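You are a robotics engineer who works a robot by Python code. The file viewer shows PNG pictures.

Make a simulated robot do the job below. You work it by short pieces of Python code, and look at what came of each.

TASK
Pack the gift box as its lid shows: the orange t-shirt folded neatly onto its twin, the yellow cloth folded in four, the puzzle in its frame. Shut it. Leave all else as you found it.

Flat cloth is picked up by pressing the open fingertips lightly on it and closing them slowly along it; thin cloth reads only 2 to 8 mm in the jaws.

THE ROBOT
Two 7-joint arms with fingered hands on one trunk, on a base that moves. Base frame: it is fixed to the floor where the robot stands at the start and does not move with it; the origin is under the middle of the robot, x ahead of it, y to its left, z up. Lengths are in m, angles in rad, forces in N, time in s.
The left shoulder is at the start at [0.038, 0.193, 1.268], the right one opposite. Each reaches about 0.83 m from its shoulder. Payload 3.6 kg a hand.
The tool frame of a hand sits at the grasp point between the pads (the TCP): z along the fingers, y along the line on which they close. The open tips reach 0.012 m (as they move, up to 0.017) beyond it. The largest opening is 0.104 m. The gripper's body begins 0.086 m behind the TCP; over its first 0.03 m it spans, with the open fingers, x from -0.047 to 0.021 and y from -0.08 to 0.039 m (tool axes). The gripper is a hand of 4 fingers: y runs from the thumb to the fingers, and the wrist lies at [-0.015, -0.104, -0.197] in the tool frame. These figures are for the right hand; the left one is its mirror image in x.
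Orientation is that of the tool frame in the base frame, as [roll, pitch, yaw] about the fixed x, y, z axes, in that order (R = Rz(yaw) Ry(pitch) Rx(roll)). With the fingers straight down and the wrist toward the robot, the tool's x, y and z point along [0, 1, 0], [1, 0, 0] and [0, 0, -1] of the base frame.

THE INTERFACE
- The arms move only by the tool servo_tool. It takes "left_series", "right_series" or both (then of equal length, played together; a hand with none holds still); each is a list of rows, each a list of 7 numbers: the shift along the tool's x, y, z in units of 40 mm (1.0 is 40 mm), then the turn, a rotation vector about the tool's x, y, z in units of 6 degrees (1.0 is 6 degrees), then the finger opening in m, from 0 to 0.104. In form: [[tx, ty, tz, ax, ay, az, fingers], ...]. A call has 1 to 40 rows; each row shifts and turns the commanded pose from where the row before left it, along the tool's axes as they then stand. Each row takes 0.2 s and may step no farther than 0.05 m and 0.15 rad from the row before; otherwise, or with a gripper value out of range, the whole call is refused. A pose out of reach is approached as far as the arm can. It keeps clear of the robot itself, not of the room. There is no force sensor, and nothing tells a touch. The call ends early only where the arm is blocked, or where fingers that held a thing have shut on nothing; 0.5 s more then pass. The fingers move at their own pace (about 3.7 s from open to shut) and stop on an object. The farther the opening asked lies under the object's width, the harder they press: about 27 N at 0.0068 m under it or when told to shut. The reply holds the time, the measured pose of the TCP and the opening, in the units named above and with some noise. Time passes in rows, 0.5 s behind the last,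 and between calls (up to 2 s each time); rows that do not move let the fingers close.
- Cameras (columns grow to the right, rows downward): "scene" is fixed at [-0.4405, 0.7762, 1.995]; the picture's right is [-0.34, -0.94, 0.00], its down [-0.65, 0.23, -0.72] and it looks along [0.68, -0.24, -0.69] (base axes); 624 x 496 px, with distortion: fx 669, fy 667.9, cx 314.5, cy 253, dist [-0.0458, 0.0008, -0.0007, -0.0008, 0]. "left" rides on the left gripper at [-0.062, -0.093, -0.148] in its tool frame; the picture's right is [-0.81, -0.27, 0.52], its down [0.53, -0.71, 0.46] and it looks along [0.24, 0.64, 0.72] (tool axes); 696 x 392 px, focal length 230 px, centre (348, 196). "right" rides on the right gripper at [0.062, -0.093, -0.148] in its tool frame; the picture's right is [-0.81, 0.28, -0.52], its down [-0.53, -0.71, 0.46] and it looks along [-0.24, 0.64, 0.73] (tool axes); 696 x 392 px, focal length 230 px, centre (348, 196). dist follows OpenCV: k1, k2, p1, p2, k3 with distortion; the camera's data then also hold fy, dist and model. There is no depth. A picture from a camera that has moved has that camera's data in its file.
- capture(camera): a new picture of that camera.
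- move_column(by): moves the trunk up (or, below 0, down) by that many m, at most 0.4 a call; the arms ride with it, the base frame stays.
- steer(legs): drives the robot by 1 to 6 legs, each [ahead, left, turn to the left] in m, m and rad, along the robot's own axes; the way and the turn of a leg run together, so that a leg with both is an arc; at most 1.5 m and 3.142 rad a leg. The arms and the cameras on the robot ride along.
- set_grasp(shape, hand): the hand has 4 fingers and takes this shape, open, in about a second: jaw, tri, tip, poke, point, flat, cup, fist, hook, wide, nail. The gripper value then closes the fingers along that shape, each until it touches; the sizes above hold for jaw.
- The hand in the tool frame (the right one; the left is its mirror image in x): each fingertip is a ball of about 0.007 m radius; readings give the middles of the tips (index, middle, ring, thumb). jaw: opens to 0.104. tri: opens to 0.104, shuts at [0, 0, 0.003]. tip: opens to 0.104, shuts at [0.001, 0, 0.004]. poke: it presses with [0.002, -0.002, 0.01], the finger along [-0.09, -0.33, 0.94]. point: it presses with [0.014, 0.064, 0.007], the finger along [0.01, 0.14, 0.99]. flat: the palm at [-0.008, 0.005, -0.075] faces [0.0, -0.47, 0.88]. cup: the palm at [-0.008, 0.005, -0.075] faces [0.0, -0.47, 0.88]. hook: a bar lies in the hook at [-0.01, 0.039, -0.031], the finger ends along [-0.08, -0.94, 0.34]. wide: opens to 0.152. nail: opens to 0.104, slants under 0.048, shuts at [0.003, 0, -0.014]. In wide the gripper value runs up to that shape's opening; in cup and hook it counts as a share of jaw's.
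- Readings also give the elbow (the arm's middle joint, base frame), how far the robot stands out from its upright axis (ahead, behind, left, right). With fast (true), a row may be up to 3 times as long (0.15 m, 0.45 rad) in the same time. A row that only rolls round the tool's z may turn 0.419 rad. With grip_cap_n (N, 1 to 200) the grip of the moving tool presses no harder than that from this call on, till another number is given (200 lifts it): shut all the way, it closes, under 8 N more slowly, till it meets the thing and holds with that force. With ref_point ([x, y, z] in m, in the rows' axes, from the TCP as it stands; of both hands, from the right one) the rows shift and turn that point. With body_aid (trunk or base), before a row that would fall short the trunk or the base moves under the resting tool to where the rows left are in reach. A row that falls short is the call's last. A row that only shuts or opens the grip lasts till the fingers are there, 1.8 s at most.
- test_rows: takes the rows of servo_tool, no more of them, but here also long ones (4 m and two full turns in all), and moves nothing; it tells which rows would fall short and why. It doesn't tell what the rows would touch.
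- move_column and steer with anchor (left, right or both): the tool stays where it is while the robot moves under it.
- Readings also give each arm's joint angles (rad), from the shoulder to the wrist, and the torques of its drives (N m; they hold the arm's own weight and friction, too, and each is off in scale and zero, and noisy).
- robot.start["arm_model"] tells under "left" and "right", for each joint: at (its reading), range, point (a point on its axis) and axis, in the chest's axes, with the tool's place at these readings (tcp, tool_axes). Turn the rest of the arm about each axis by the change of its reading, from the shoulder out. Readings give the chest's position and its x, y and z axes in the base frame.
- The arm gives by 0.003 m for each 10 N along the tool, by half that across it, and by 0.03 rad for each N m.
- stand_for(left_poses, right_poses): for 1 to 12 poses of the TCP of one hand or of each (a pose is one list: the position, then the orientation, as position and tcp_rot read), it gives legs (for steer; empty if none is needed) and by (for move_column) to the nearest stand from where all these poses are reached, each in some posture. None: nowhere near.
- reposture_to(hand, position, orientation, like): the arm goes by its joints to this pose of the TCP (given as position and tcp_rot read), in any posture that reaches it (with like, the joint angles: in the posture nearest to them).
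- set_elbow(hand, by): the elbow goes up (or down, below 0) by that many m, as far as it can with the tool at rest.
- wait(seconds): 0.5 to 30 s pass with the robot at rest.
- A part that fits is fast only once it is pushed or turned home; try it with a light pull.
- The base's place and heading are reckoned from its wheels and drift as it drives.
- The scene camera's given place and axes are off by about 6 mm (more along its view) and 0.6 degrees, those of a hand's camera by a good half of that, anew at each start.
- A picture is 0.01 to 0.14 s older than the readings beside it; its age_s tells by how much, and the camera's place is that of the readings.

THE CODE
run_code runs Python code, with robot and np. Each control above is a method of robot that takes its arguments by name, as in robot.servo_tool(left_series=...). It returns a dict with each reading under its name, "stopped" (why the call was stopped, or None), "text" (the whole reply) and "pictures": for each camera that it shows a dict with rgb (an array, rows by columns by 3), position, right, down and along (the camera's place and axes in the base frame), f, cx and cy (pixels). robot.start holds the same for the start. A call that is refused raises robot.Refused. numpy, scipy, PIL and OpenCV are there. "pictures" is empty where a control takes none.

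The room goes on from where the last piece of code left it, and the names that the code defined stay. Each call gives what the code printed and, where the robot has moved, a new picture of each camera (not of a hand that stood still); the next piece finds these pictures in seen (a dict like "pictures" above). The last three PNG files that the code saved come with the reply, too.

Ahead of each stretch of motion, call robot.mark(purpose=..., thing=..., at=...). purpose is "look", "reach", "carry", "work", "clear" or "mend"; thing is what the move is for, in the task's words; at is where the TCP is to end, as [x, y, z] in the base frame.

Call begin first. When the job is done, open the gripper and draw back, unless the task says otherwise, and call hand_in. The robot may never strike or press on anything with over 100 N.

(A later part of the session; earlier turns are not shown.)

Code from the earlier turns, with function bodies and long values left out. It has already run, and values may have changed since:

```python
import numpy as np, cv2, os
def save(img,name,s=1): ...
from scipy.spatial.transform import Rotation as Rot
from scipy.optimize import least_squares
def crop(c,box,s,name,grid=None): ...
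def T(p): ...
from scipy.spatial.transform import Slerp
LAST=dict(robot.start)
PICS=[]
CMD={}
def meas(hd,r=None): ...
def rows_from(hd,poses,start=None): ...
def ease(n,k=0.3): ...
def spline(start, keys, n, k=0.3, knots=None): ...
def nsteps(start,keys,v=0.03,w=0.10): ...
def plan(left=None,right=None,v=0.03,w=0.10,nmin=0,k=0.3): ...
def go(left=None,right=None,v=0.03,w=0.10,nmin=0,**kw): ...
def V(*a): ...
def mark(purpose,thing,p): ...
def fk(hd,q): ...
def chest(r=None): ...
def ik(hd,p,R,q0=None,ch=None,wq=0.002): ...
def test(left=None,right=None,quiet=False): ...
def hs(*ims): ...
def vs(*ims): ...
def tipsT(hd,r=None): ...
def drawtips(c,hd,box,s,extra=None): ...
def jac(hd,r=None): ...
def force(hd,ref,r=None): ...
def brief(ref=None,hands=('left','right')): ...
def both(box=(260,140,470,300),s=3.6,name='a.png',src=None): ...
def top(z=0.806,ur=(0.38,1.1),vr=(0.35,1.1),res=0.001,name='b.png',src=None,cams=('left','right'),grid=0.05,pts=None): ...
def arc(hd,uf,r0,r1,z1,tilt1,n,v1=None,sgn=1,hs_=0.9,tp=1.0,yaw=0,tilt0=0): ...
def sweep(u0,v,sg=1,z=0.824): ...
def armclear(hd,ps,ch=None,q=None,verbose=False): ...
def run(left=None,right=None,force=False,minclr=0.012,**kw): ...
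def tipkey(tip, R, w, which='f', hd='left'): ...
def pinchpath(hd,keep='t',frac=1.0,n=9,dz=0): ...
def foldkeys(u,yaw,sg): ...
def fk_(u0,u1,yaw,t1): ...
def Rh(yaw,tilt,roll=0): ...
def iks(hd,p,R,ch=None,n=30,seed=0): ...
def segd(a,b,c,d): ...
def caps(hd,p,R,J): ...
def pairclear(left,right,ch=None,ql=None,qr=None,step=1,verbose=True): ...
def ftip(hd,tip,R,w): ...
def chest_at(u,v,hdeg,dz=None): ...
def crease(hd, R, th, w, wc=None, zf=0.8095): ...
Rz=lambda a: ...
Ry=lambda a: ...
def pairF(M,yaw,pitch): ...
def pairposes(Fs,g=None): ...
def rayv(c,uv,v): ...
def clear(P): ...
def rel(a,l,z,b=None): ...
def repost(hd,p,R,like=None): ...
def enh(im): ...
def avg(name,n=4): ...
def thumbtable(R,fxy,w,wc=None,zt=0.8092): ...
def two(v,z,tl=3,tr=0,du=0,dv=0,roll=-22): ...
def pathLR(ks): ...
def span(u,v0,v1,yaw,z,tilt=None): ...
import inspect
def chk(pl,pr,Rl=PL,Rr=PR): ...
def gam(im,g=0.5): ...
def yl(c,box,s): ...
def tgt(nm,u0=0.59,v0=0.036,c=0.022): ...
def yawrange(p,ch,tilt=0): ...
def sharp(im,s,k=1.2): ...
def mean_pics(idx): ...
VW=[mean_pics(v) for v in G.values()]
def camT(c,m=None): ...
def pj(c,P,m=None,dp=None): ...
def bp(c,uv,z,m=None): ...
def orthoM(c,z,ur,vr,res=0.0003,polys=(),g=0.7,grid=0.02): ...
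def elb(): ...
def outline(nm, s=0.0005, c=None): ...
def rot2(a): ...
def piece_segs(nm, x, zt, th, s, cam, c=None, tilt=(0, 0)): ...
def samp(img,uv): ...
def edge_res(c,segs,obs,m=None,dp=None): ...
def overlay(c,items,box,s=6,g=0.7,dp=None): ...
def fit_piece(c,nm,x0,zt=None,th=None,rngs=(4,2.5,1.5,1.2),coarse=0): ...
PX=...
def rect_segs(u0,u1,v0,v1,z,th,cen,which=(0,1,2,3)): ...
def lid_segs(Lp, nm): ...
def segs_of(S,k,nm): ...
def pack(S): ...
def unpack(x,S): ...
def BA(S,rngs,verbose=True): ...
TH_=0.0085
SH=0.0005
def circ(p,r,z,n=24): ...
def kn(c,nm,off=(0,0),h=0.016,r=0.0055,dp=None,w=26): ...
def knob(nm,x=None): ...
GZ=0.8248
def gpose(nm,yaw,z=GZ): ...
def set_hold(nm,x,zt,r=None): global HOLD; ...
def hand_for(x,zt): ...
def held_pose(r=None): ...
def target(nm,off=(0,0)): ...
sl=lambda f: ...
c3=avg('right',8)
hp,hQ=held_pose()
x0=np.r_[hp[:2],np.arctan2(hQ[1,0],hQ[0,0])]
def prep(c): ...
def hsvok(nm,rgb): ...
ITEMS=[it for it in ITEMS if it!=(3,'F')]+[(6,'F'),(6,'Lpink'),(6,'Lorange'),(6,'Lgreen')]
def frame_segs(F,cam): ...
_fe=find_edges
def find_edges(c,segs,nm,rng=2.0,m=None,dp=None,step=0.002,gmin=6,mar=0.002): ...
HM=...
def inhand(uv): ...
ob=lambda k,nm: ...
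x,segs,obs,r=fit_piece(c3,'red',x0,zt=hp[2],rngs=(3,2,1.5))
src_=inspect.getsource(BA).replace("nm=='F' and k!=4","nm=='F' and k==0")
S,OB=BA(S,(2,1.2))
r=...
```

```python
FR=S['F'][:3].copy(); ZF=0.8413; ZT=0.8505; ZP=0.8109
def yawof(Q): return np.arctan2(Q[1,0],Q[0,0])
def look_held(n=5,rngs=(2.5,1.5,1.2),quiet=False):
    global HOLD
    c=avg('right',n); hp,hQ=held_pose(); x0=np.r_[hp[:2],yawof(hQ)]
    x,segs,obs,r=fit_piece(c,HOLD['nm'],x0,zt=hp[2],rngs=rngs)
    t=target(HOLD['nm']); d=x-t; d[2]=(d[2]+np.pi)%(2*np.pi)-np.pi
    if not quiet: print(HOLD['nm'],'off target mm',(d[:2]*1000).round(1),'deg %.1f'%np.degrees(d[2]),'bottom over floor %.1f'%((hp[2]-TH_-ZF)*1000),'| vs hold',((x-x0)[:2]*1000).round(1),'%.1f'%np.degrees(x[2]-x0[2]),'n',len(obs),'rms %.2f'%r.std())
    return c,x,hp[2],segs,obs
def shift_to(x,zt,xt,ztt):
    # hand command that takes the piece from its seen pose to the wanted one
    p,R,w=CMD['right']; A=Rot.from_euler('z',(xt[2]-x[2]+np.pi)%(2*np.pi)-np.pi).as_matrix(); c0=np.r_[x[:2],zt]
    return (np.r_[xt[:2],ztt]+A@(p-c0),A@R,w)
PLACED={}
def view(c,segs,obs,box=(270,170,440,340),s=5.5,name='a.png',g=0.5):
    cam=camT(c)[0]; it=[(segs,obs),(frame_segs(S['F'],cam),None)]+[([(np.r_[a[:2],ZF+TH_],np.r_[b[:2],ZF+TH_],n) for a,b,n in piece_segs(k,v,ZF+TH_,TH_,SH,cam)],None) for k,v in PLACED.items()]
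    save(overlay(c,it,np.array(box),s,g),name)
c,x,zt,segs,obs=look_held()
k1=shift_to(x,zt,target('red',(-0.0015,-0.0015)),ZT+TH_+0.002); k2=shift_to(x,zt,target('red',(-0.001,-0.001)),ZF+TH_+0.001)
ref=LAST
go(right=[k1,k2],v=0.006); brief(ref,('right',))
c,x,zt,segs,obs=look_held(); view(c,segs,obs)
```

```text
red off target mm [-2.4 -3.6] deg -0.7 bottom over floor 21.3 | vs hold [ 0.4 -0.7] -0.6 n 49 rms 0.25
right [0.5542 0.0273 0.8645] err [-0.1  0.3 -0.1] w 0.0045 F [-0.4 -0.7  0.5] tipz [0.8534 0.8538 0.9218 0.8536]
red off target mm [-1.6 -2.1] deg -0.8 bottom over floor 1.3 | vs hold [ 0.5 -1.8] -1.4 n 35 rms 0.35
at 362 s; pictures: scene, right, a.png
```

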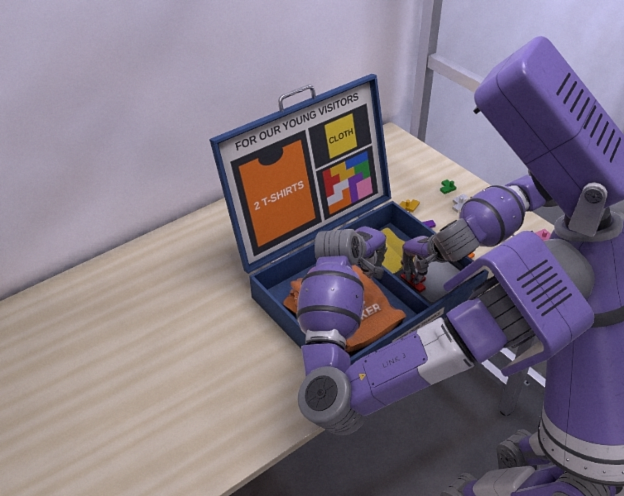

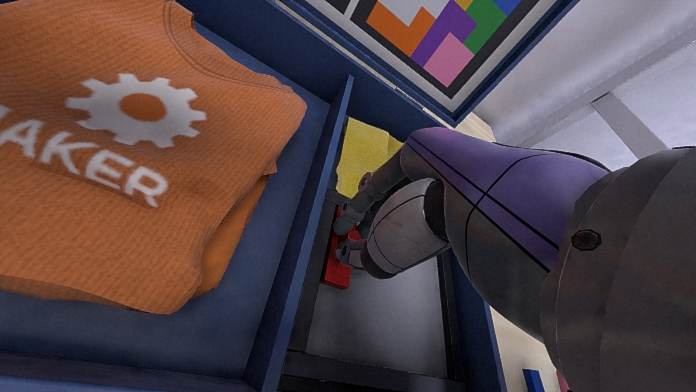

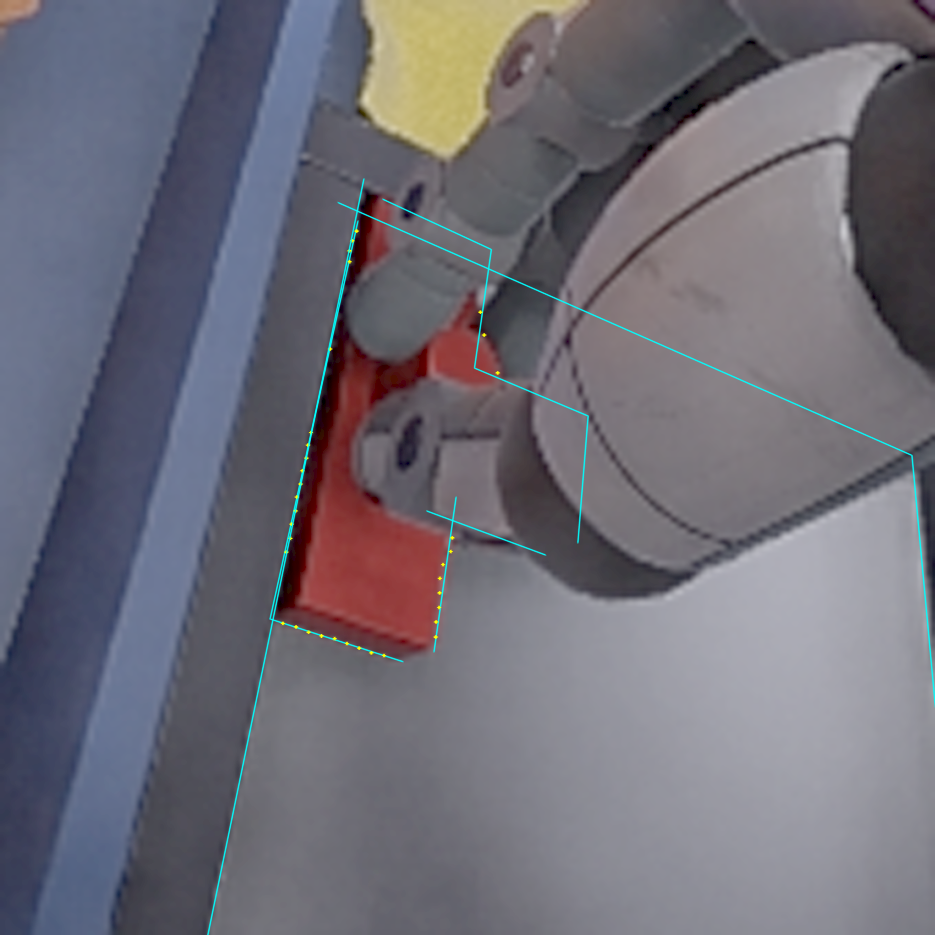

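```python
p,R,w=CMD['right']; p1=p+V(0.0016,0.0018,-0.0011)
Rp=[(p+(p1-p)*0.5,R,0),(p1,R,0),(p1,R,0)]
run(right=Rp); brief(ref,('right',))
mark('clear','red puzzle piece',p1+V(0.02,-0.06,0.05))
Rp=[(p1,R,0.017),(p1,R,0.017)]+spline((p1,R,0.017),[(p1+V(0,-0.001,0.022),R,0.02),(V(0.575,-0.05,0.912),Rh(-5,0,0),0.026)],7)
run(right=Rp)
c=avg('right',6); x,segs,obs,r=fit_piece(c,'red',target('red'),zt=ZF+TH_,rngs=(2.5,1.5,1.2)); print((x-target('red'))*[1000,1000,57.3],len(obs),r.std())
view(c,segs,obs,(190,170,400,380),4.5)
```

```text
right [0.5561 0.0283 0.8635] err [ 0.2 -0.5 -0. ] w 0.0045 F [-1.5 -1.5  2.2] tipz [0.8524 0.8528 0.9208 0.8531]
[ 0.6221  0.0133 -0.6056] 98 0.22796033716196298
at 366 s; pictures: scene, right, a.png
```

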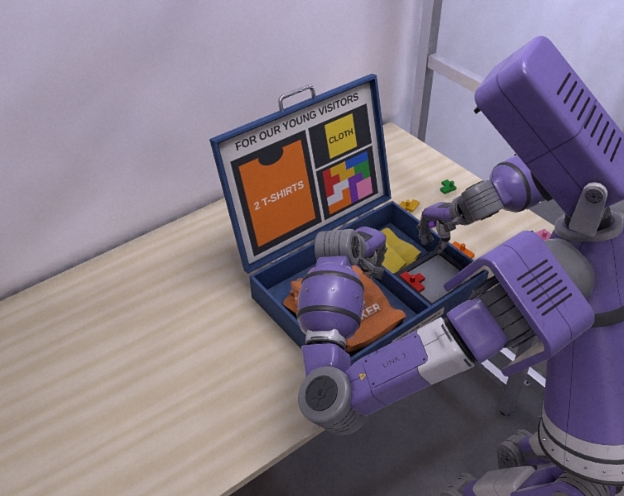

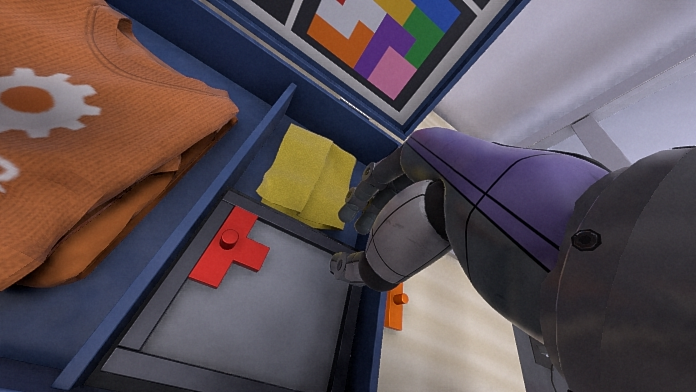

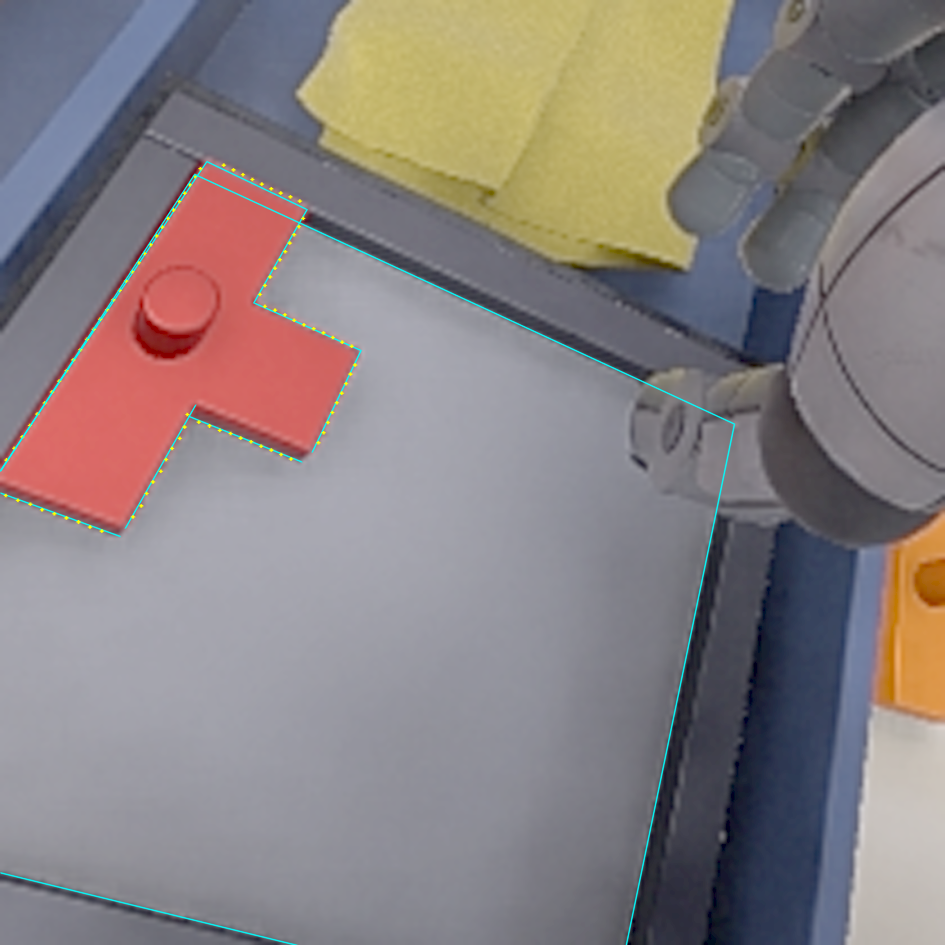

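```python
PLACED['red']=x.copy(); VW.append(c); S['d7']=np.zeros(6); S['Pred']=x.copy()
_so=segs_of
def segs_of(S,k,nm):
    if nm[0]=='P': return piece_segs(nm[1:],S[nm],S['F'][6]+S['g'][1],S['g'][1],S['g'][3],camT(VW[k],S['m'])[0],S['g'][2]),nm[1:]
    return _so(S,k,nm)
ITEMS=[it for it in ITEMS if it!=(3,'white')]+[(7,'F'),(7,'Pred'),(7,'Lpink'),(7,'Lorange'),(7,'Lgreen'),(7,'orange')]
S,OB=BA(S,(2,1.2)); MOUNT=S['m'].copy(); print((S['F']*1000).round(2),S['d7']*1000); FR=S['F'][:3].copy(); print((S['Pred']-target('red'))*[1000,1000,57.3])
for k,nm in ((7,'F'),(7,'Pred')):
    o=ob(k,nm); r=edge_res(VW[k],segs_of(S,k,nm)[0],o,S['m'],S['d%d'%k]); print([float(r[o[:,0]==i].mean().round(2)) for i in range(8) if (o[:,0]==i).any()])
# yellow from the earlier views
c336=[c_ for n,c_,L in PICS if n=='right' and 335<L['t']<336.5][0]
```

```text
2 n 1893 rms 0.238 mount [-1.4  0.4  4.4 -5.8 -6.6 -5.2] g [810.56   8.13  22.1    0.4 ]
1.2 n 1889 rms 0.197 mount [-1.4  0.3  4.4 -5.7 -6.6 -5.2] g [810.48   8.08  22.12   0.4 ]
[534.   -27.67   0.8  111.49 133.35 850.17 841.72] [-0.0201 -0.0577 -0.1228 -0.0067 -0.2989 -0.0547]
[ 0.6716 -0.1354 -0.6259]
[0.05, 0.07, 0.03, -0.01]
[-0.18, -0.08, -0.16, 0.07, 0.0, -0.11, -0.74, -0.05]
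at 366 s; pictures: none, as the robot has not moved
```

```python
TH_=0.008; SH=0.0004; ZP=0.8105; ZF=0.8417; ZT=0.8502; PLACED['red']=S['Pred'].copy()
for nm in ('orange','purple','blue'): PX[nm]=S[nm].copy()
PX['yellow']=np.array([0.801,-0.193,np.radians(20)])
def reach(nm,yaw,via,hz=0.848,v=0.03):
    p,R=gpose(nm,yaw,hz); R0=CMD['right'][1]; sl=lambda f:Slerp([0,1],Rot.from_matrix([R0,R]))(f).as_matrix()
    pts=[CMD['right'][0]]+[V(*q) for q in via]+[p]; d=np.r_[0,np.cumsum(np.linalg.norm(np.diff(pts,axis=0),axis=1))]
    ks=[(q,sl(min(1,f/d[-1]*1.15)),0.026) for q,f in zip(pts[1:],d[1:])]
    P=plan(right=ks,v=v); print('arm',armclear('right',P['right'][::2]+P['right'][-1:]))
    mark('reach',nm+' puzzle piece',np.r_[p[:2],GZ]); run(minclr=0.0,**P); elb()
    c=avg('right',5); x,segs,obs,r=fit_piece(c,nm,PX[nm],rngs=(6,4,2.5,1.5,1.2)); print(nm,x[:2],np.degrees(x[2]).round(1),len(obs),r.std().round(2)); PX[nm]=x
    k=knob(nm); save(overlay(c,[(segs,obs),(circ(k,0.006,ZP+0.016),None)],np.array((270,190,400,310)),7),'a.png'); return c
cY=reach('yellow',15,[(0.65,-0.15,0.915),(0.76,-0.192,0.885)])
```

```text
arm ((np.float64(0.073), 0, array([ 0.667, -0.161,  0.914])), np.float64(0.0))
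elbow [ 0.437 -0.306  1.133] out 0.41 q [ 1.62  0.6  -1.54  0.96  1.32 -0.64  0.18]
yellow [ 0.8009 -0.193 ] 20.1 67 0.28
at 369 s; pictures: scene, right, a.png
```

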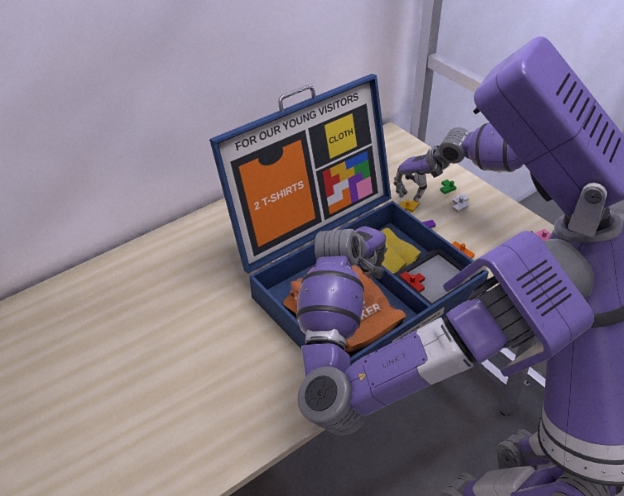

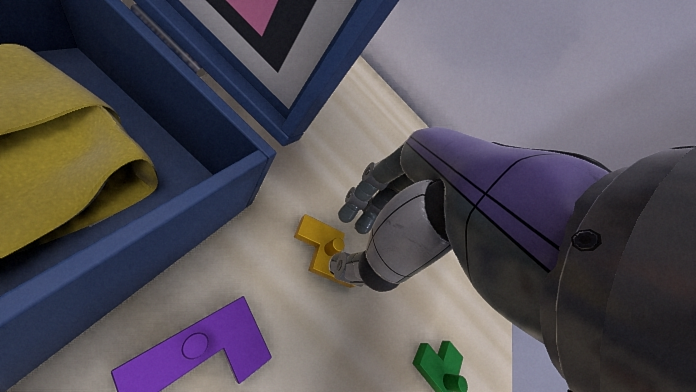

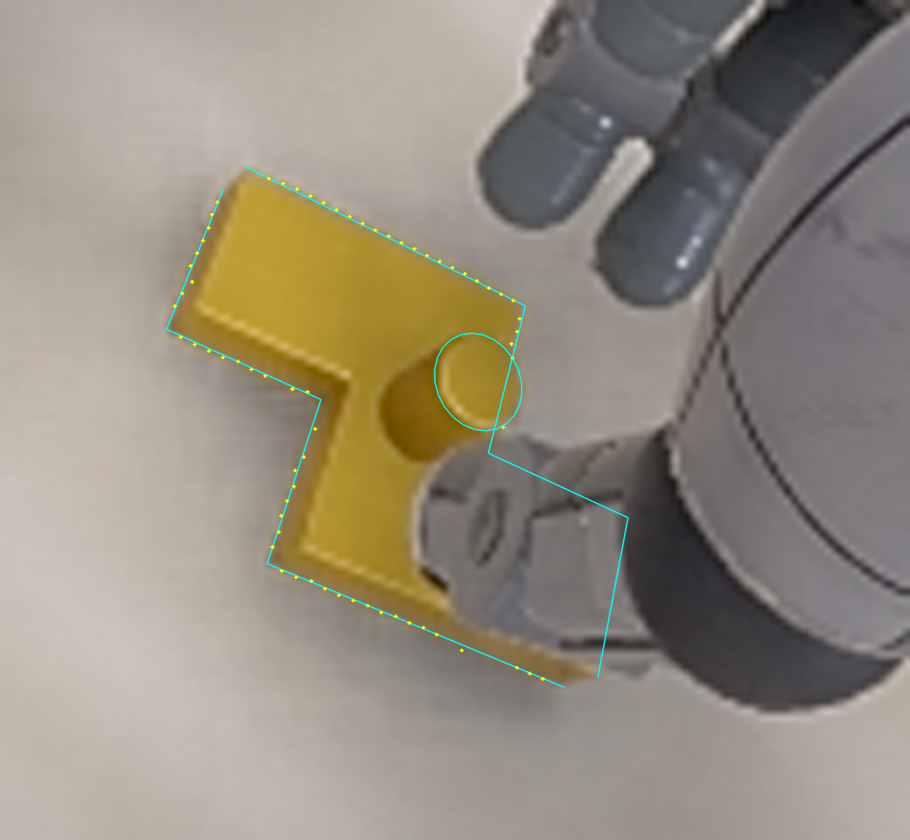

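```python
GOFF=V(-0.0003,0.0,0); GZ=0.8245
def grasp(nm,yaw):
    p,R=gpose(nm,yaw,GZ); e=meas('right')[0]-CMD['right'][0]; p=p-np.clip(e,-.001,.001)*V(0.7,0.7,0.7)
    Rp=spline(CMD['right'],[(p+V(0,0,0.012),R,0.023),(p,R,0.020)],5)+[(p,R,0.020)]+[(p,R,0.0)]*2
    run(right=Rp,minclr=0.0,grip_cap_n=7)
    c=avg('right',5); x,segs,obs,r=fit_piece(c,nm,PX[nm],rngs=(4,2.5,1.5,1.2)); print('gripped w',LAST['right_width'],'moved',((x-PX[nm])*[1000,1000,57.3]).round(1),len(obs),r.std().round(2),LAST['right_fingertips'])
    set_hold(nm,x,ZP); save(overlay(c,[(segs,obs)],np.array((280,190,410,310)),6),'b.png'); return c,r.std(),len(obs)
def carry(nm,off,via,hov=0.004,v=0.03):
    ph,Rp_=hand_for(target(nm,off),ZT+TH_+hov); p0,R0_,_=CMD['right']
    # keep the hand upright
    Rp_=Rh(np.degrees(np.arctan2(Rp_[1,1],Rp_[0,1])),0,0)
    sl=lambda f:Slerp([0,1],Rot.from_matrix([R0_,Rp_]))(f).as_matrix()
    pts=[p0,p0+V(0,0,0.025)]+[V(*q) for q in via]+[ph+V(0,-0.002,0.02),ph]; d=np.r_[0,np.cumsum(np.linalg.norm(np.diff(pts,axis=0),axis=1))]
    ks=[(q,sl(np.clip((f-0.02)/(d[-1]-0.045),0,1)),0) for q,f in zip(pts[1:],d[1:])]
    P=plan(right=ks,v=v)
    # the piece must clear the box's right wall
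    lo=min([p[2]-0.022-0.879 for p,R,w in P['right'] if -0.165<p[1]<-0.085 and p[0]<0.84]+[1]); print('over wall %.3f'%lo,'arm',armclear('right',P['right'][::2]+P['right'][-1:]),'pair',pairclear([CMD['left']],P['right'][-1:],verbose=False)[0])
    assert lo>0.006
    mark('carry',nm+' puzzle piece',ph-V(0,0,0.012)); run(minclr=0.0,**P); elb(); print('w',LAST['right_width'])
    c,x,zt,segs,obs=look_held(6); view(c,segs,obs); return c,x,zt
c,rs,n=grasp('yellow',15)
if LAST['right_width']>0.002 and rs<0.5 and n>25:
    c,x,zt=carry('yellow',(0.0005,-0.002),[(0.76,-0.185,0.895),(0.68,-0.15,0.918),(0.60,-0.07,0.912)])
```

```text
gripped w 0.0053 moved [-1.1 -0.1 -3.3] 65 0.29 [[0.0093, 0.0069, 0.0041], [-0.0075, 0.008, 0.0038], [-0.0249, -0.0072, -0.0608], [0.0012, -0.0122, 0.0027]]
over wall 0.013 arm ((np.float64(0.082), 0, array([ 0.673, -0.146,  0.918])), np.float64(0.0)) pair 0.095
elbow [ 0.423 -0.313  1.113] out 0.41 q [ 1.54  0.63 -1.65  2.12  0.45 -1.48  1.62]
w 0.0029
yellow off target mm [ 0.8 -3.3] deg -0.8 bottom over floor 12.2 | vs hold [-0.2 -1.4] -0.8 n 44 rms 0.37
at 376 s; pictures: scene, right, b.png, a.png
```

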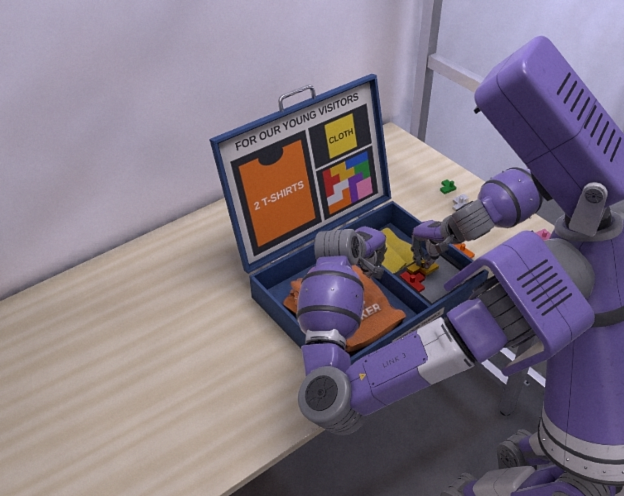

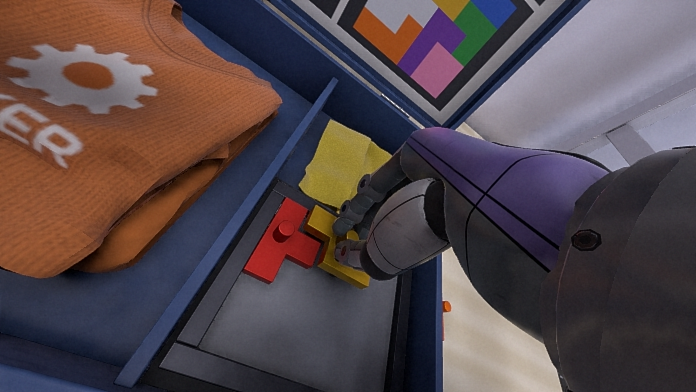

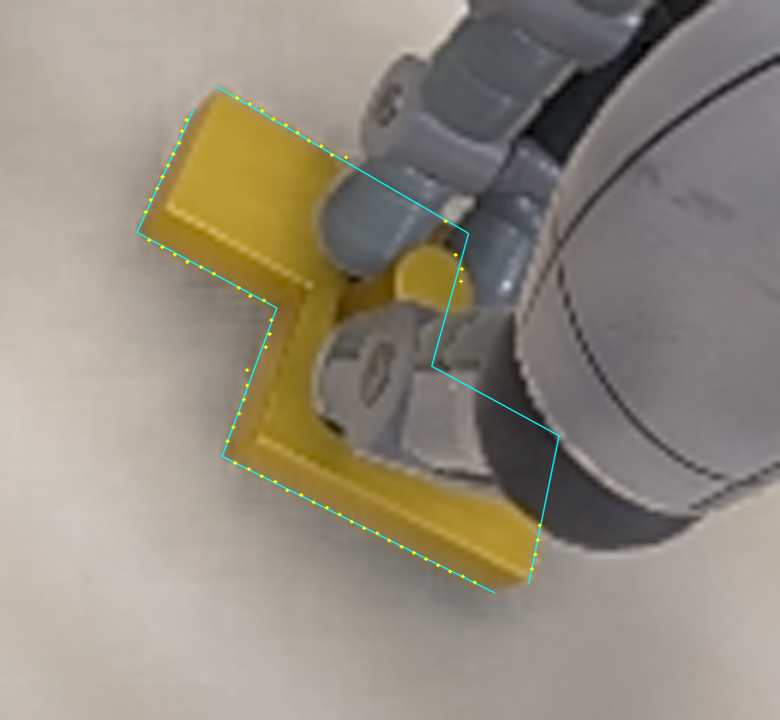

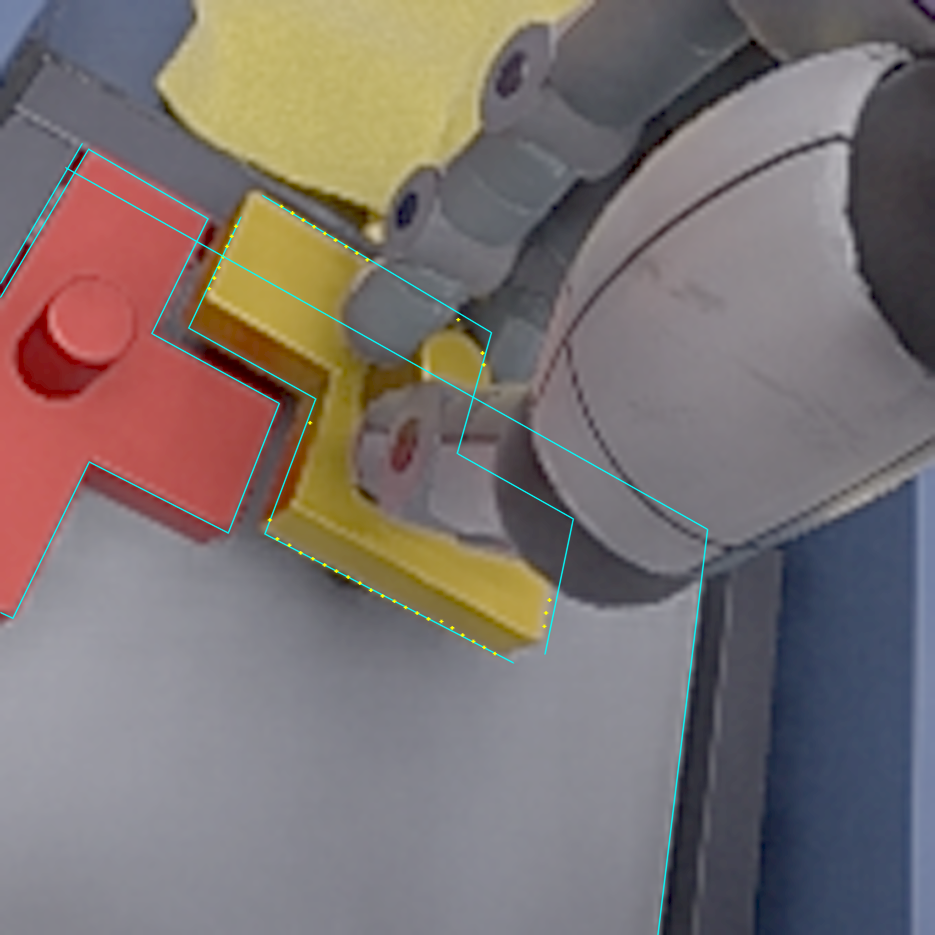

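```python
def hsvok(nm,rgb):
    rgb=255*(np.clip(rgb,0,255)/255.)**(1/0.6); mx=rgb.max(1,keepdims=True)
    h,s,v=cv2.cvtColor(np.uint8(np.clip(rgb*200/np.maximum(mx,1),0,255))[None],cv2.COLOR_RGB2HSV)[0].T.astype(float); h=h*2
    if nm=='white': return (s<90)&(mx[:,0]>40)
    H=dict(red=(358,20),orange=(20,20),yellow=(38,24),green=(130,45),blue=(225,22),purple=(280,26),pink=(330,26))
    return (np.abs((h-H[nm][0]+180)%360-180)<H[nm][1])&(s>(60 if nm=='pink' else 120))&(mx[:,0]>8)
def fit6(c,nm,x0,zt,rngs=(1.5,1.2)):
    cam=camT(c)[0]; y0=np.r_[x0,zt,0,0]; y=y0.copy(); sg=lambda y:piece_segs(nm,y[:3],y[3],TH_,SH,cam,tilt=y[4:])
    for rng in rngs:
        obs=find_edges(c,sg(y),nm,rng); obs=obs[[not inhand2(o[1:3]) for o in obs]]
        y=least_squares(lambda y:np.r_[edge_res(c,sg(y),obs),(y-y0)*[100,100,5,600,15,15]],y,loss='soft_l1',f_scale=0.3,x_scale=[.001,.001,.03,.001,.03,.03]).x
    return y,sg(y),obs,edge_res(c,sg(y),obs)
HM2=np.array([(331,229),(335,218),(340,200),(350,180),(400,130),(696,122),(696,392),(555,392),(470,270),(400,283),(378,284),(366,274),(345,270),(332,260),(332,243)],np.float32)
def inhand2(uv): return cv2.pointPolygonTest(HM2,(float(uv[0]),float(uv[1])),False)>0
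_fp=fit_piece
def fit_held(c,nm,x0,zt,rngs=(2,1.5,1.2)):
    x=np.array(x0,float); cam=camT(c)[0]
    for rng in rngs:
        obs=find_edges(c,piece_segs(nm,x,zt,TH_,SH,cam),nm,rng); obs=obs[[not inhand2(o[1:3]) for o in obs]]
        x=least_squares(lambda x:np.r_[edge_res(c,piece_segs(nm,x,zt,TH_,SH,cam),obs),(x-x0)*[200,200,10]],x,loss='soft_l1',f_scale=0.3,x_scale=[.001,.001,.03]).x
    segs=piece_segs(nm,x,zt,TH_,SH,cam); return x,segs,obs,edge_res(c,segs,obs)
exec(inspect.getsource(look_held).replace("fit_piece(c,HOLD['nm'],x0,zt=hp[2],rngs=rngs)","fit_held(c,HOLD['nm'],x0,hp[2],rngs)").replace('rngs=(2.5,1.5,1.2)','rngs=(1.5,1.2)'))
c,x,zt,segs,obs=look_held(8); view(c,segs,obs,(280,190,410,310),7)
hp,hQ=held_pose(); y,sg,o6,r=fit6(c,'yellow',np.r_[hp[:2],yawof(hQ)],hp[2]); print((y[:3]-target('yellow'))*[1000,1000,57.3],(y[3]-hp[2])*1000,np.degrees(y[4:]),r.std(),len(r)); print('hold',(np.r_[hp[:2],yawof(hQ)]-target('yellow'))*[1000,1000,57.3],LAST['right_fingertips'])
```

```text
yellow off target mm [ 0.7 -1.4] deg -0.3 bottom over floor 12.2 | vs hold [-0.3  0.4] -0.4 n 53 rms 0.38
[ 0.4371 -1.1836  0.6667] 0.45761365445040614 [-0.1108  1.6547] 0.3884164848999181 54
hold [ 1.0221 -1.8437  0.041 ] [[0.0095, 0.0059, 0.0032], [-0.0089, 0.008, 0.0056], [-0.025, -0.004, -0.0651], [-0.0003, -0.0115, 0.0024]]
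at 376 s; pictures: a.png
```

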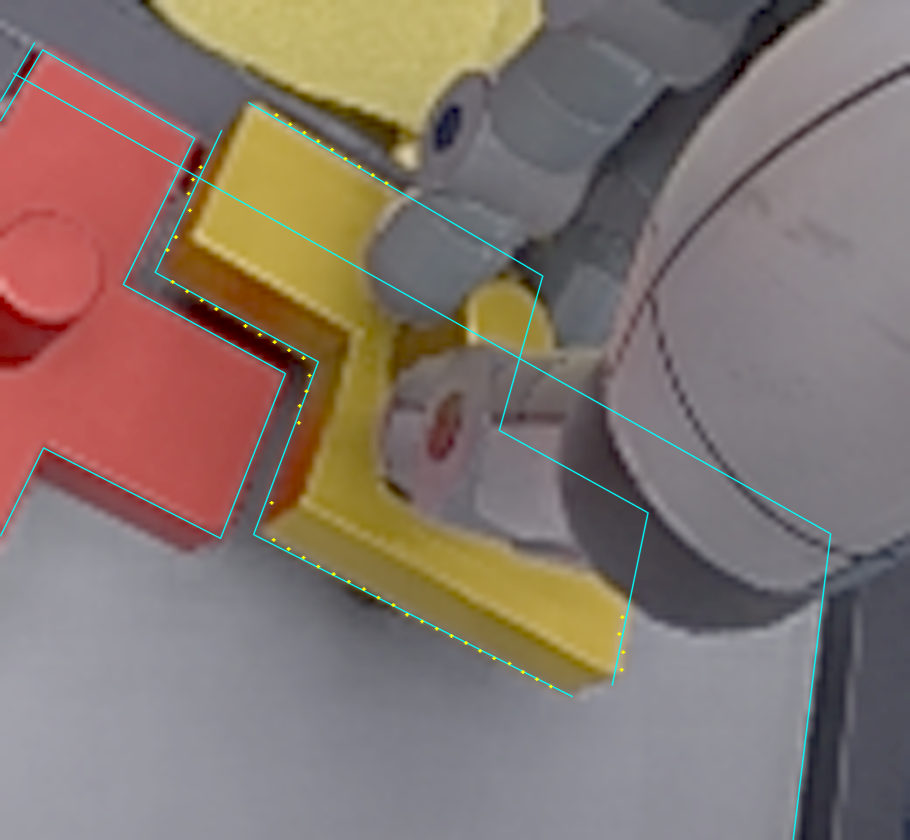

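```python
xe=(x+np.r_[hp[:2],yawof(hQ)])/2; xe[1]=hp[1]; set_hold('yellow',xe,hp[2])
k1=shift_to(xe,zt,target('yellow',(0.0003,-0.002)),ZT+TH_+0.0015); k2=shift_to(xe,zt,target('yellow',(0.0003,-0.002)),ZT+TH_-0.003)
ref=LAST
run(right=spline(CMD['right'],[k1,k2],4)); brief(ref,('right',))
def status():
    hp,hQ=held_pose(); print('kin off',((np.r_[hp[:2],yawof(hQ)]-target(HOLD['nm']))*[1000,1000,57.3]).round(1),'bottom %.1f'%((hp[2]-TH_-ZF)*1000))
    c=avg('right',5); cam=camT(c)[0]; O=outline(HOLD['nm'],SH)@rot2(yawof(hQ)).T+hp[:2]
    sg=[(np.r_[a,hp[2]],np.r_[b,hp[2]],None) for a,b in zip(O,np.roll(O,-1,0))]
    view(c,sg,None,(280,180,420,320),6.5); return c
c=status()
```

```text
right [ 0.5691 -0.0186  0.8693] err [ 0.8  0.2 -0.2] w 0.0036 F [-2.4 -2.7  3.2] tipz [0.8591 0.8583 0.9273 0.8599]
kin off [ 0.7 -2.  -0.1] bottom 5.6
at 378 s; pictures: scene, right, a.png
```

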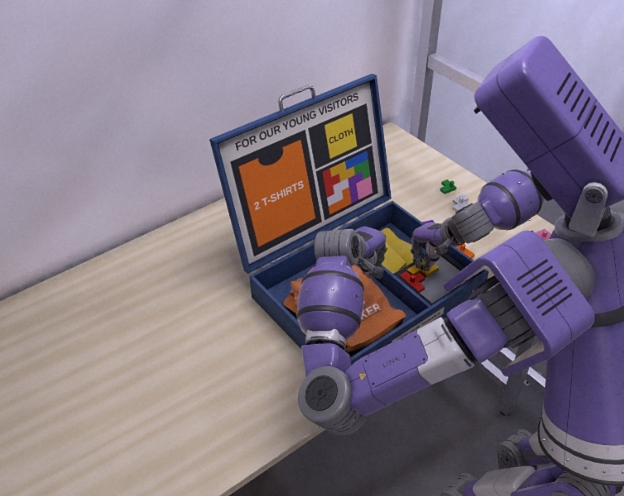

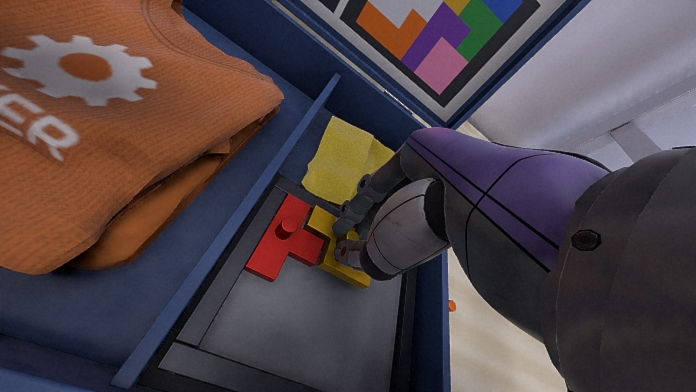

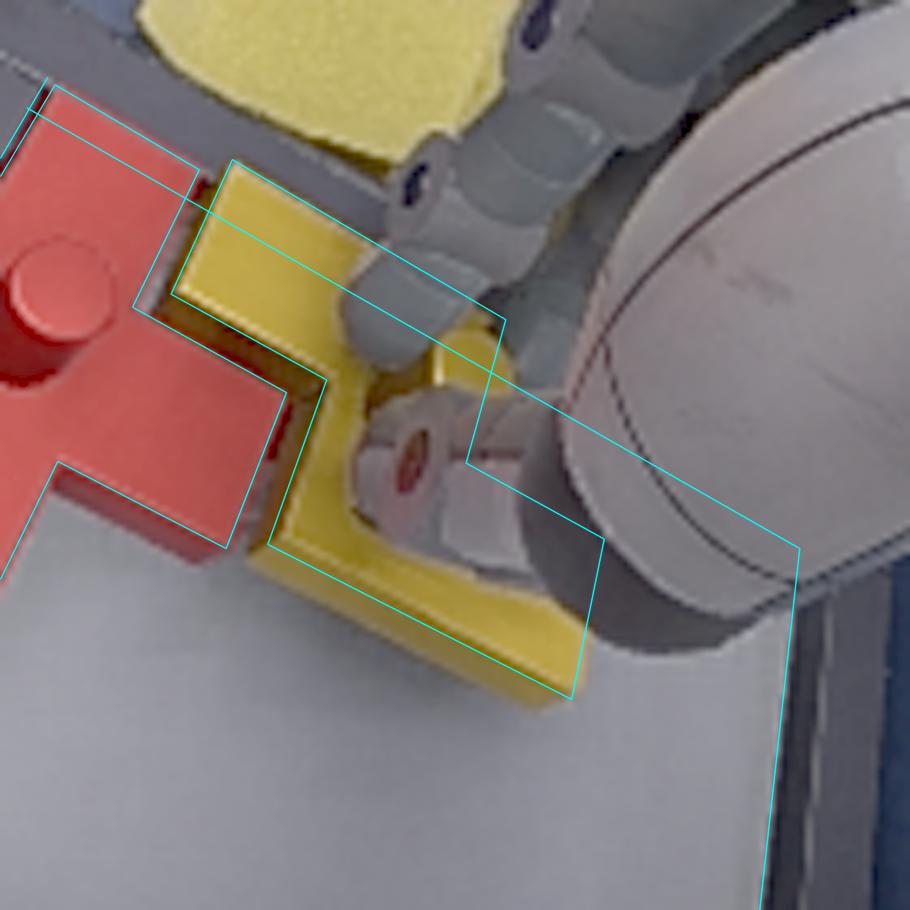

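```python
p,R,w=CMD['right']; p1=p+V(-0.0003,0,-0.0053); p2=p1+V(0,0.0022,0)
run(right=[(p+(p1-p)*0.5,R,0),(p1,R,0),(p1+(p2-p1)*.6,R,0),(p2,R,0)]); brief(ref,('right',))
c=status()
```

```text
right [ 0.5685 -0.0169  0.8643] err [ 0.5 -0.4  0.1] w 0.0042 F [-1.3 -1.5  2.2] tipz [0.8538 0.8533 0.9218 0.8542]
kin off [ 0.1 -0.3 -0.1] bottom 0.6
at 379 s; pictures: scene, right, a.png
```

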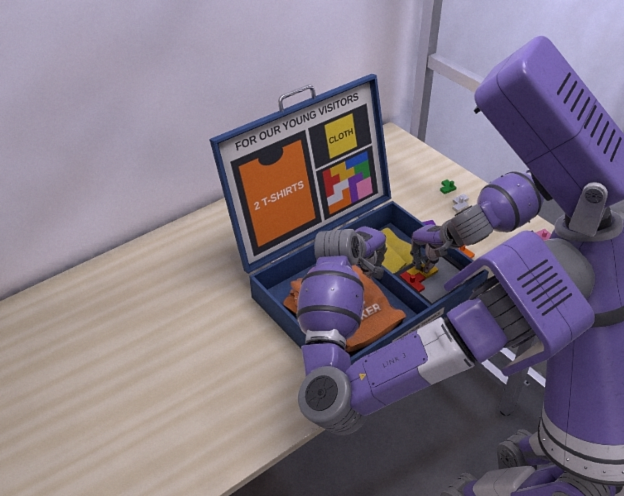

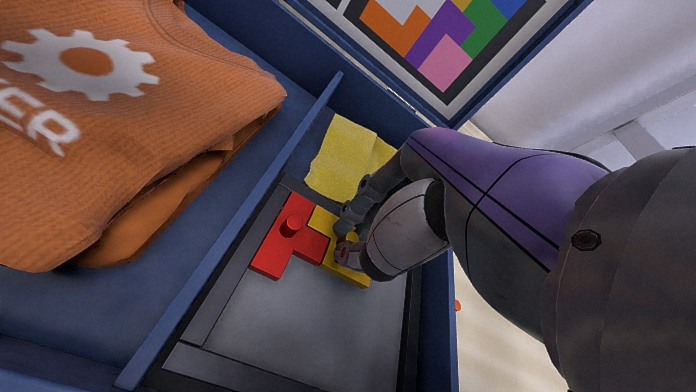

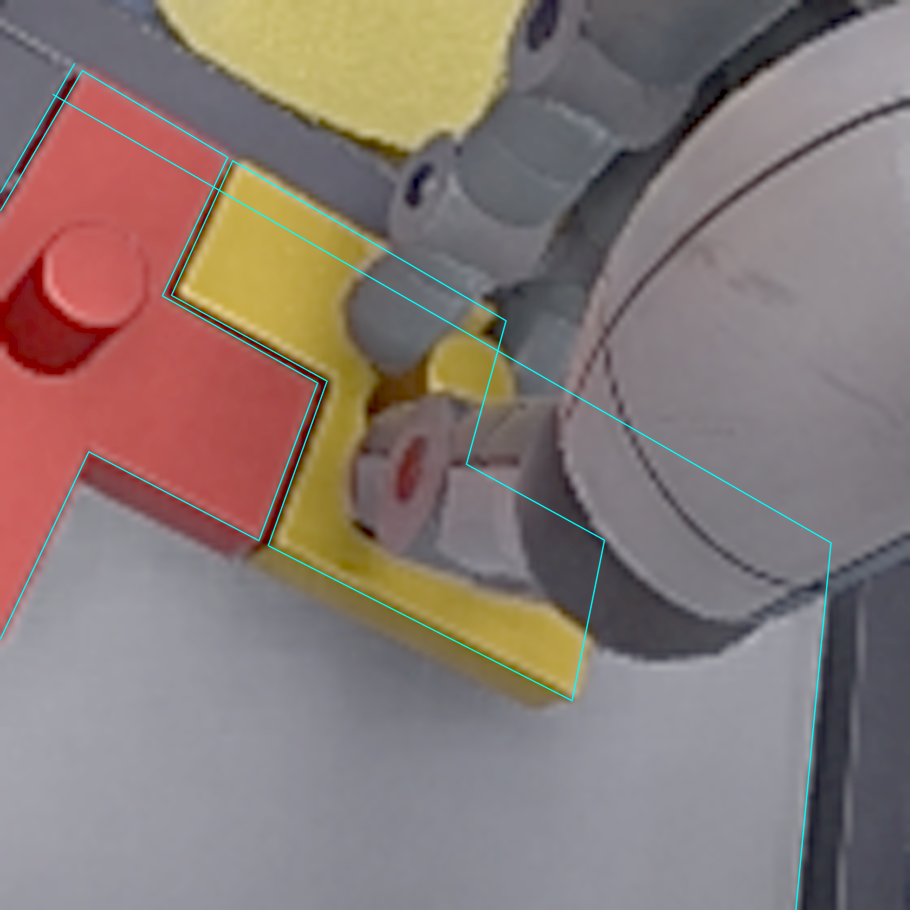

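```python
def release(nm,nudge=(0,0,0),nxt=None,yaw=None):
    p,R,w=CMD['right']; p1=p+V(*nudge)
    if np.linalg.norm(nudge)>0: run(right=[(p1,R,0),(p1,R,0)])
    y0=np.degrees(np.arctan2(R[1,1],R[0,1])); yaw=y0 if yaw is None else yaw
    e=V(*nxt) if nxt is not None else V(p1[0]+0.02,min(p1[1]-0.06,-0.07),0.912)
    mark('clear',nm+' puzzle piece',e)
    run(right=[(p1,R,0.017),(p1,R,0.017)]+spline((p1,R,0.017),[(p1+V(0,-0.001,0.024),R,0.02),(e,Rh(yaw,0,0),0.026)],max(7,int(abs(yaw-y0)/5)+3)),minclr=0.0)
    c=avg('right',6); PLACED[nm]=target(nm); return c,survey(c)
def top_segs(nm,x,z):
    O=outline(nm,SH)@rot2(x[2]).T+x[:2]
    return [(np.r_[a,z],np.r_[b,z],np.r_[(b-a)[1],-(b-a)[0],0]/np.linalg.norm(b-a)) for a,b in zip(O,np.roll(O,-1,0))]
from matplotlib.path import Path as MPath
def survey(c,name='a.png'):
    cam=camT(c)[0]; it=[]; z=ZF+TH_
    for nm in list(PLACED):
        x0=PLACED[nm].copy(); x=x0.copy()
        others=[MPath(outline(k,-0.001)+target(k)[:2]) for k in PLACED if k!=nm]
        def sgs(x):
            out=[]
            for A,Bq,n in top_segs(nm,x,z):
                mid=(A+Bq)/2; q=mid[:2]+n[:2]*0.006; free=abs(q[0]-FR[0])<0.054 and abs(q[1]-FR[1])<0.065 and not any(o.contains_point(q) for o in others)
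                if free and (cam-mid)@n>0: A=A-V(0,0,TH_); Bq=Bq-V(0,0,TH_)
                out.append((A,Bq,n))
            return out
        for rng in (2.0,1.2):
            obs=find_edges(c,sgs(x),nm,rng); obs=obs[[not inhand(o[1:3]) for o in obs]] if len(obs) else obs
            if len(obs)<12: break
            x=least_squares(lambda x:np.r_[edge_res(c,sgs(x),obs),(x-x0)*[300,300,10]],x,loss='soft_l1',f_scale=0.3,x_scale=[.001,.001,.03]).x
        print('  ',nm,((x-target(nm))*[1000,1000,57.3]).round(1),len(obs),edge_res(c,sgs(x),obs).std().round(2) if len(obs) else ''); PLACED[nm]=x
    polys=[outline(k,SH)@rot2(v[2]).T+v[:2] for k,v in PLACED.items()]
    save(hs(orthoM(c,z,(0.465,0.605),(-0.11,0.055),0.00022,g=0.5),orthoM(c,z,(0.465,0.605),(-0.11,0.055),0.00022,polys,g=0.5)),name)
try:
    c,_=release('yellow',(0,0.0012,-0.0004),(0.585,-0.085,0.914))
except Exception as e:
    import traceback; traceback.print_exc()
```

```text
Traceback (most recent call last):
  File "code171", line 12, in <module>
    from matplotlib.path import Path as MPath
ModuleNotFoundError: No module named 'matplotlib'
at 379 s; pictures: none, as the robot has not moved
```

```python
class MPath:
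    def __init__(s,P): s.P=(np.array(P)*1000).astype(np.float32)
    def contains_point(s,q): return cv2.pointPolygonTest(s.P,(float(q[0]*1000),float(q[1]*1000)),False)>0
def survey(c,name='a.png'):
    cam=camT(c)[0]; it=[]; z=ZF+TH_
    for nm in list(PLACED):
        x0=PLACED[nm].copy(); x=x0.copy()
        others=[MPath(outline(k,-0.001)+target(k)[:2]) for k in PLACED if k!=nm]
        def sgs(x):
            out=[]
            for A,Bq,n in top_segs(nm,x,z):
                mid=(A+Bq)/2; q=mid[:2]+n[:2]*0.006; free=abs(q[0]-FR[0])<0.054 and abs(q[1]-FR[1])<0.065 and not any(o.contains_point(q) for o in others)
                if free and (cam-mid)@n>0: A=A-V(0,0,TH_); Bq=Bq-V(0,0,TH_)
                out.append((A,Bq,n))
            return out
        for rng in (2.0,1.2):
            obs=find_edges(c,sgs(x),nm,rng); obs=obs[[not inhand(o[1:3]) for o in obs]] if len(obs) else obs
            if len(obs)<12: break
            x=least_squares(lambda x:np.r_[edge_res(c,sgs(x),obs),(x-x0)*[300,300,10]],x,loss='soft_l1',f_scale=0.3,x_scale=[.001,.001,.03]).x
        print('  ',nm,((x-target(nm))*[1000,1000,57.3]).round(1),len(obs),edge_res(c,sgs(x),obs).std().round(2) if len(obs) else ''); PLACED[nm]=x
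    polys=[outline(k,SH)@rot2(v[2]).T+v[:2] for k,v in PLACED.items()]
    save(hs(orthoM(c,z,(0.465,0.605),(-0.11,0.055),0.00022,g=0.5),orthoM(c,z,(0.465,0.605),(-0.11,0.055),0.00022,polys,g=0.5)),name)
c,_=release('yellow',(0,0.0012,-0.0004),(0.585,-0.095,0.914))
```

```text
red [1.9 0.6 0.1] 89 0.37
   yellow [ 1.   1.4 -0.4] 91 0.26
at 383 s; pictures: scene, right, a.png
```

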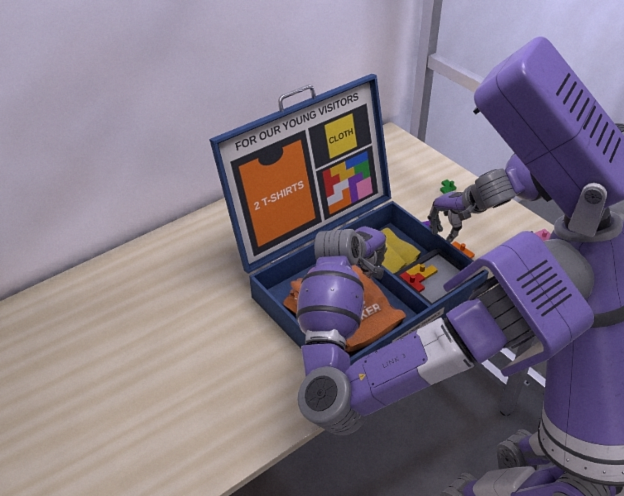

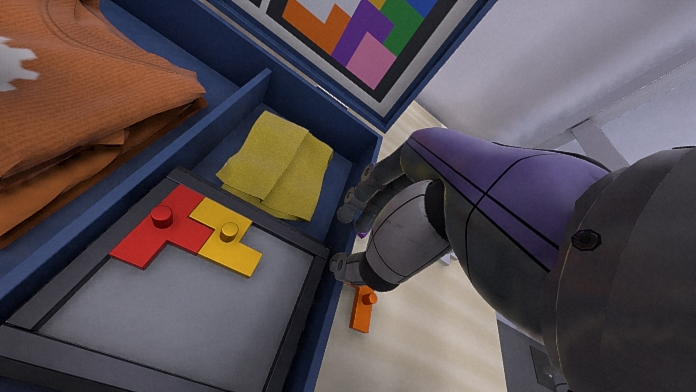

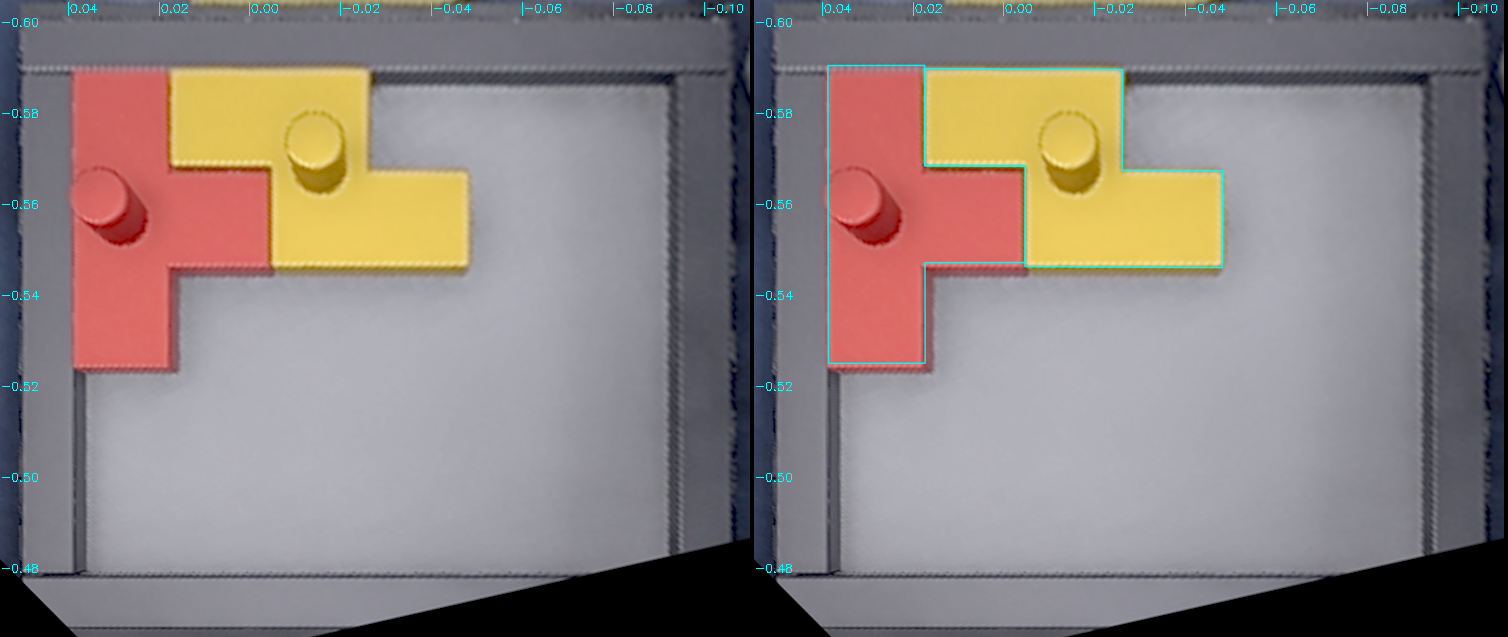

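```python
PLACED['red']=target('red',(0.0009,0.0006)); PLACED['yellow']=target('yellow',(0.0008,0.0013))
PX['white']=np.array([0.7208,-0.3218,np.radians(-1)])
cW=reach('white',-5,[(0.63,-0.19,0.908),(0.70,-0.30,0.875)])
save(gam(crop(cY,(0,60,200,280),5,None),0.6),'b.png')
```

```text
arm ((np.float64(0.047), 0, array([ 0.654, -0.232,  0.901])), np.float64(0.0))
elbow [ 0.36  -0.399  1.158] out 0.51 q [ 1.61  1.   -1.63  1.35  0.99 -0.65  0.76]
white [ 0.7237 -0.3229] -5.6 67 0.63
at 386 s; pictures: scene, right, a.png, b.png
```

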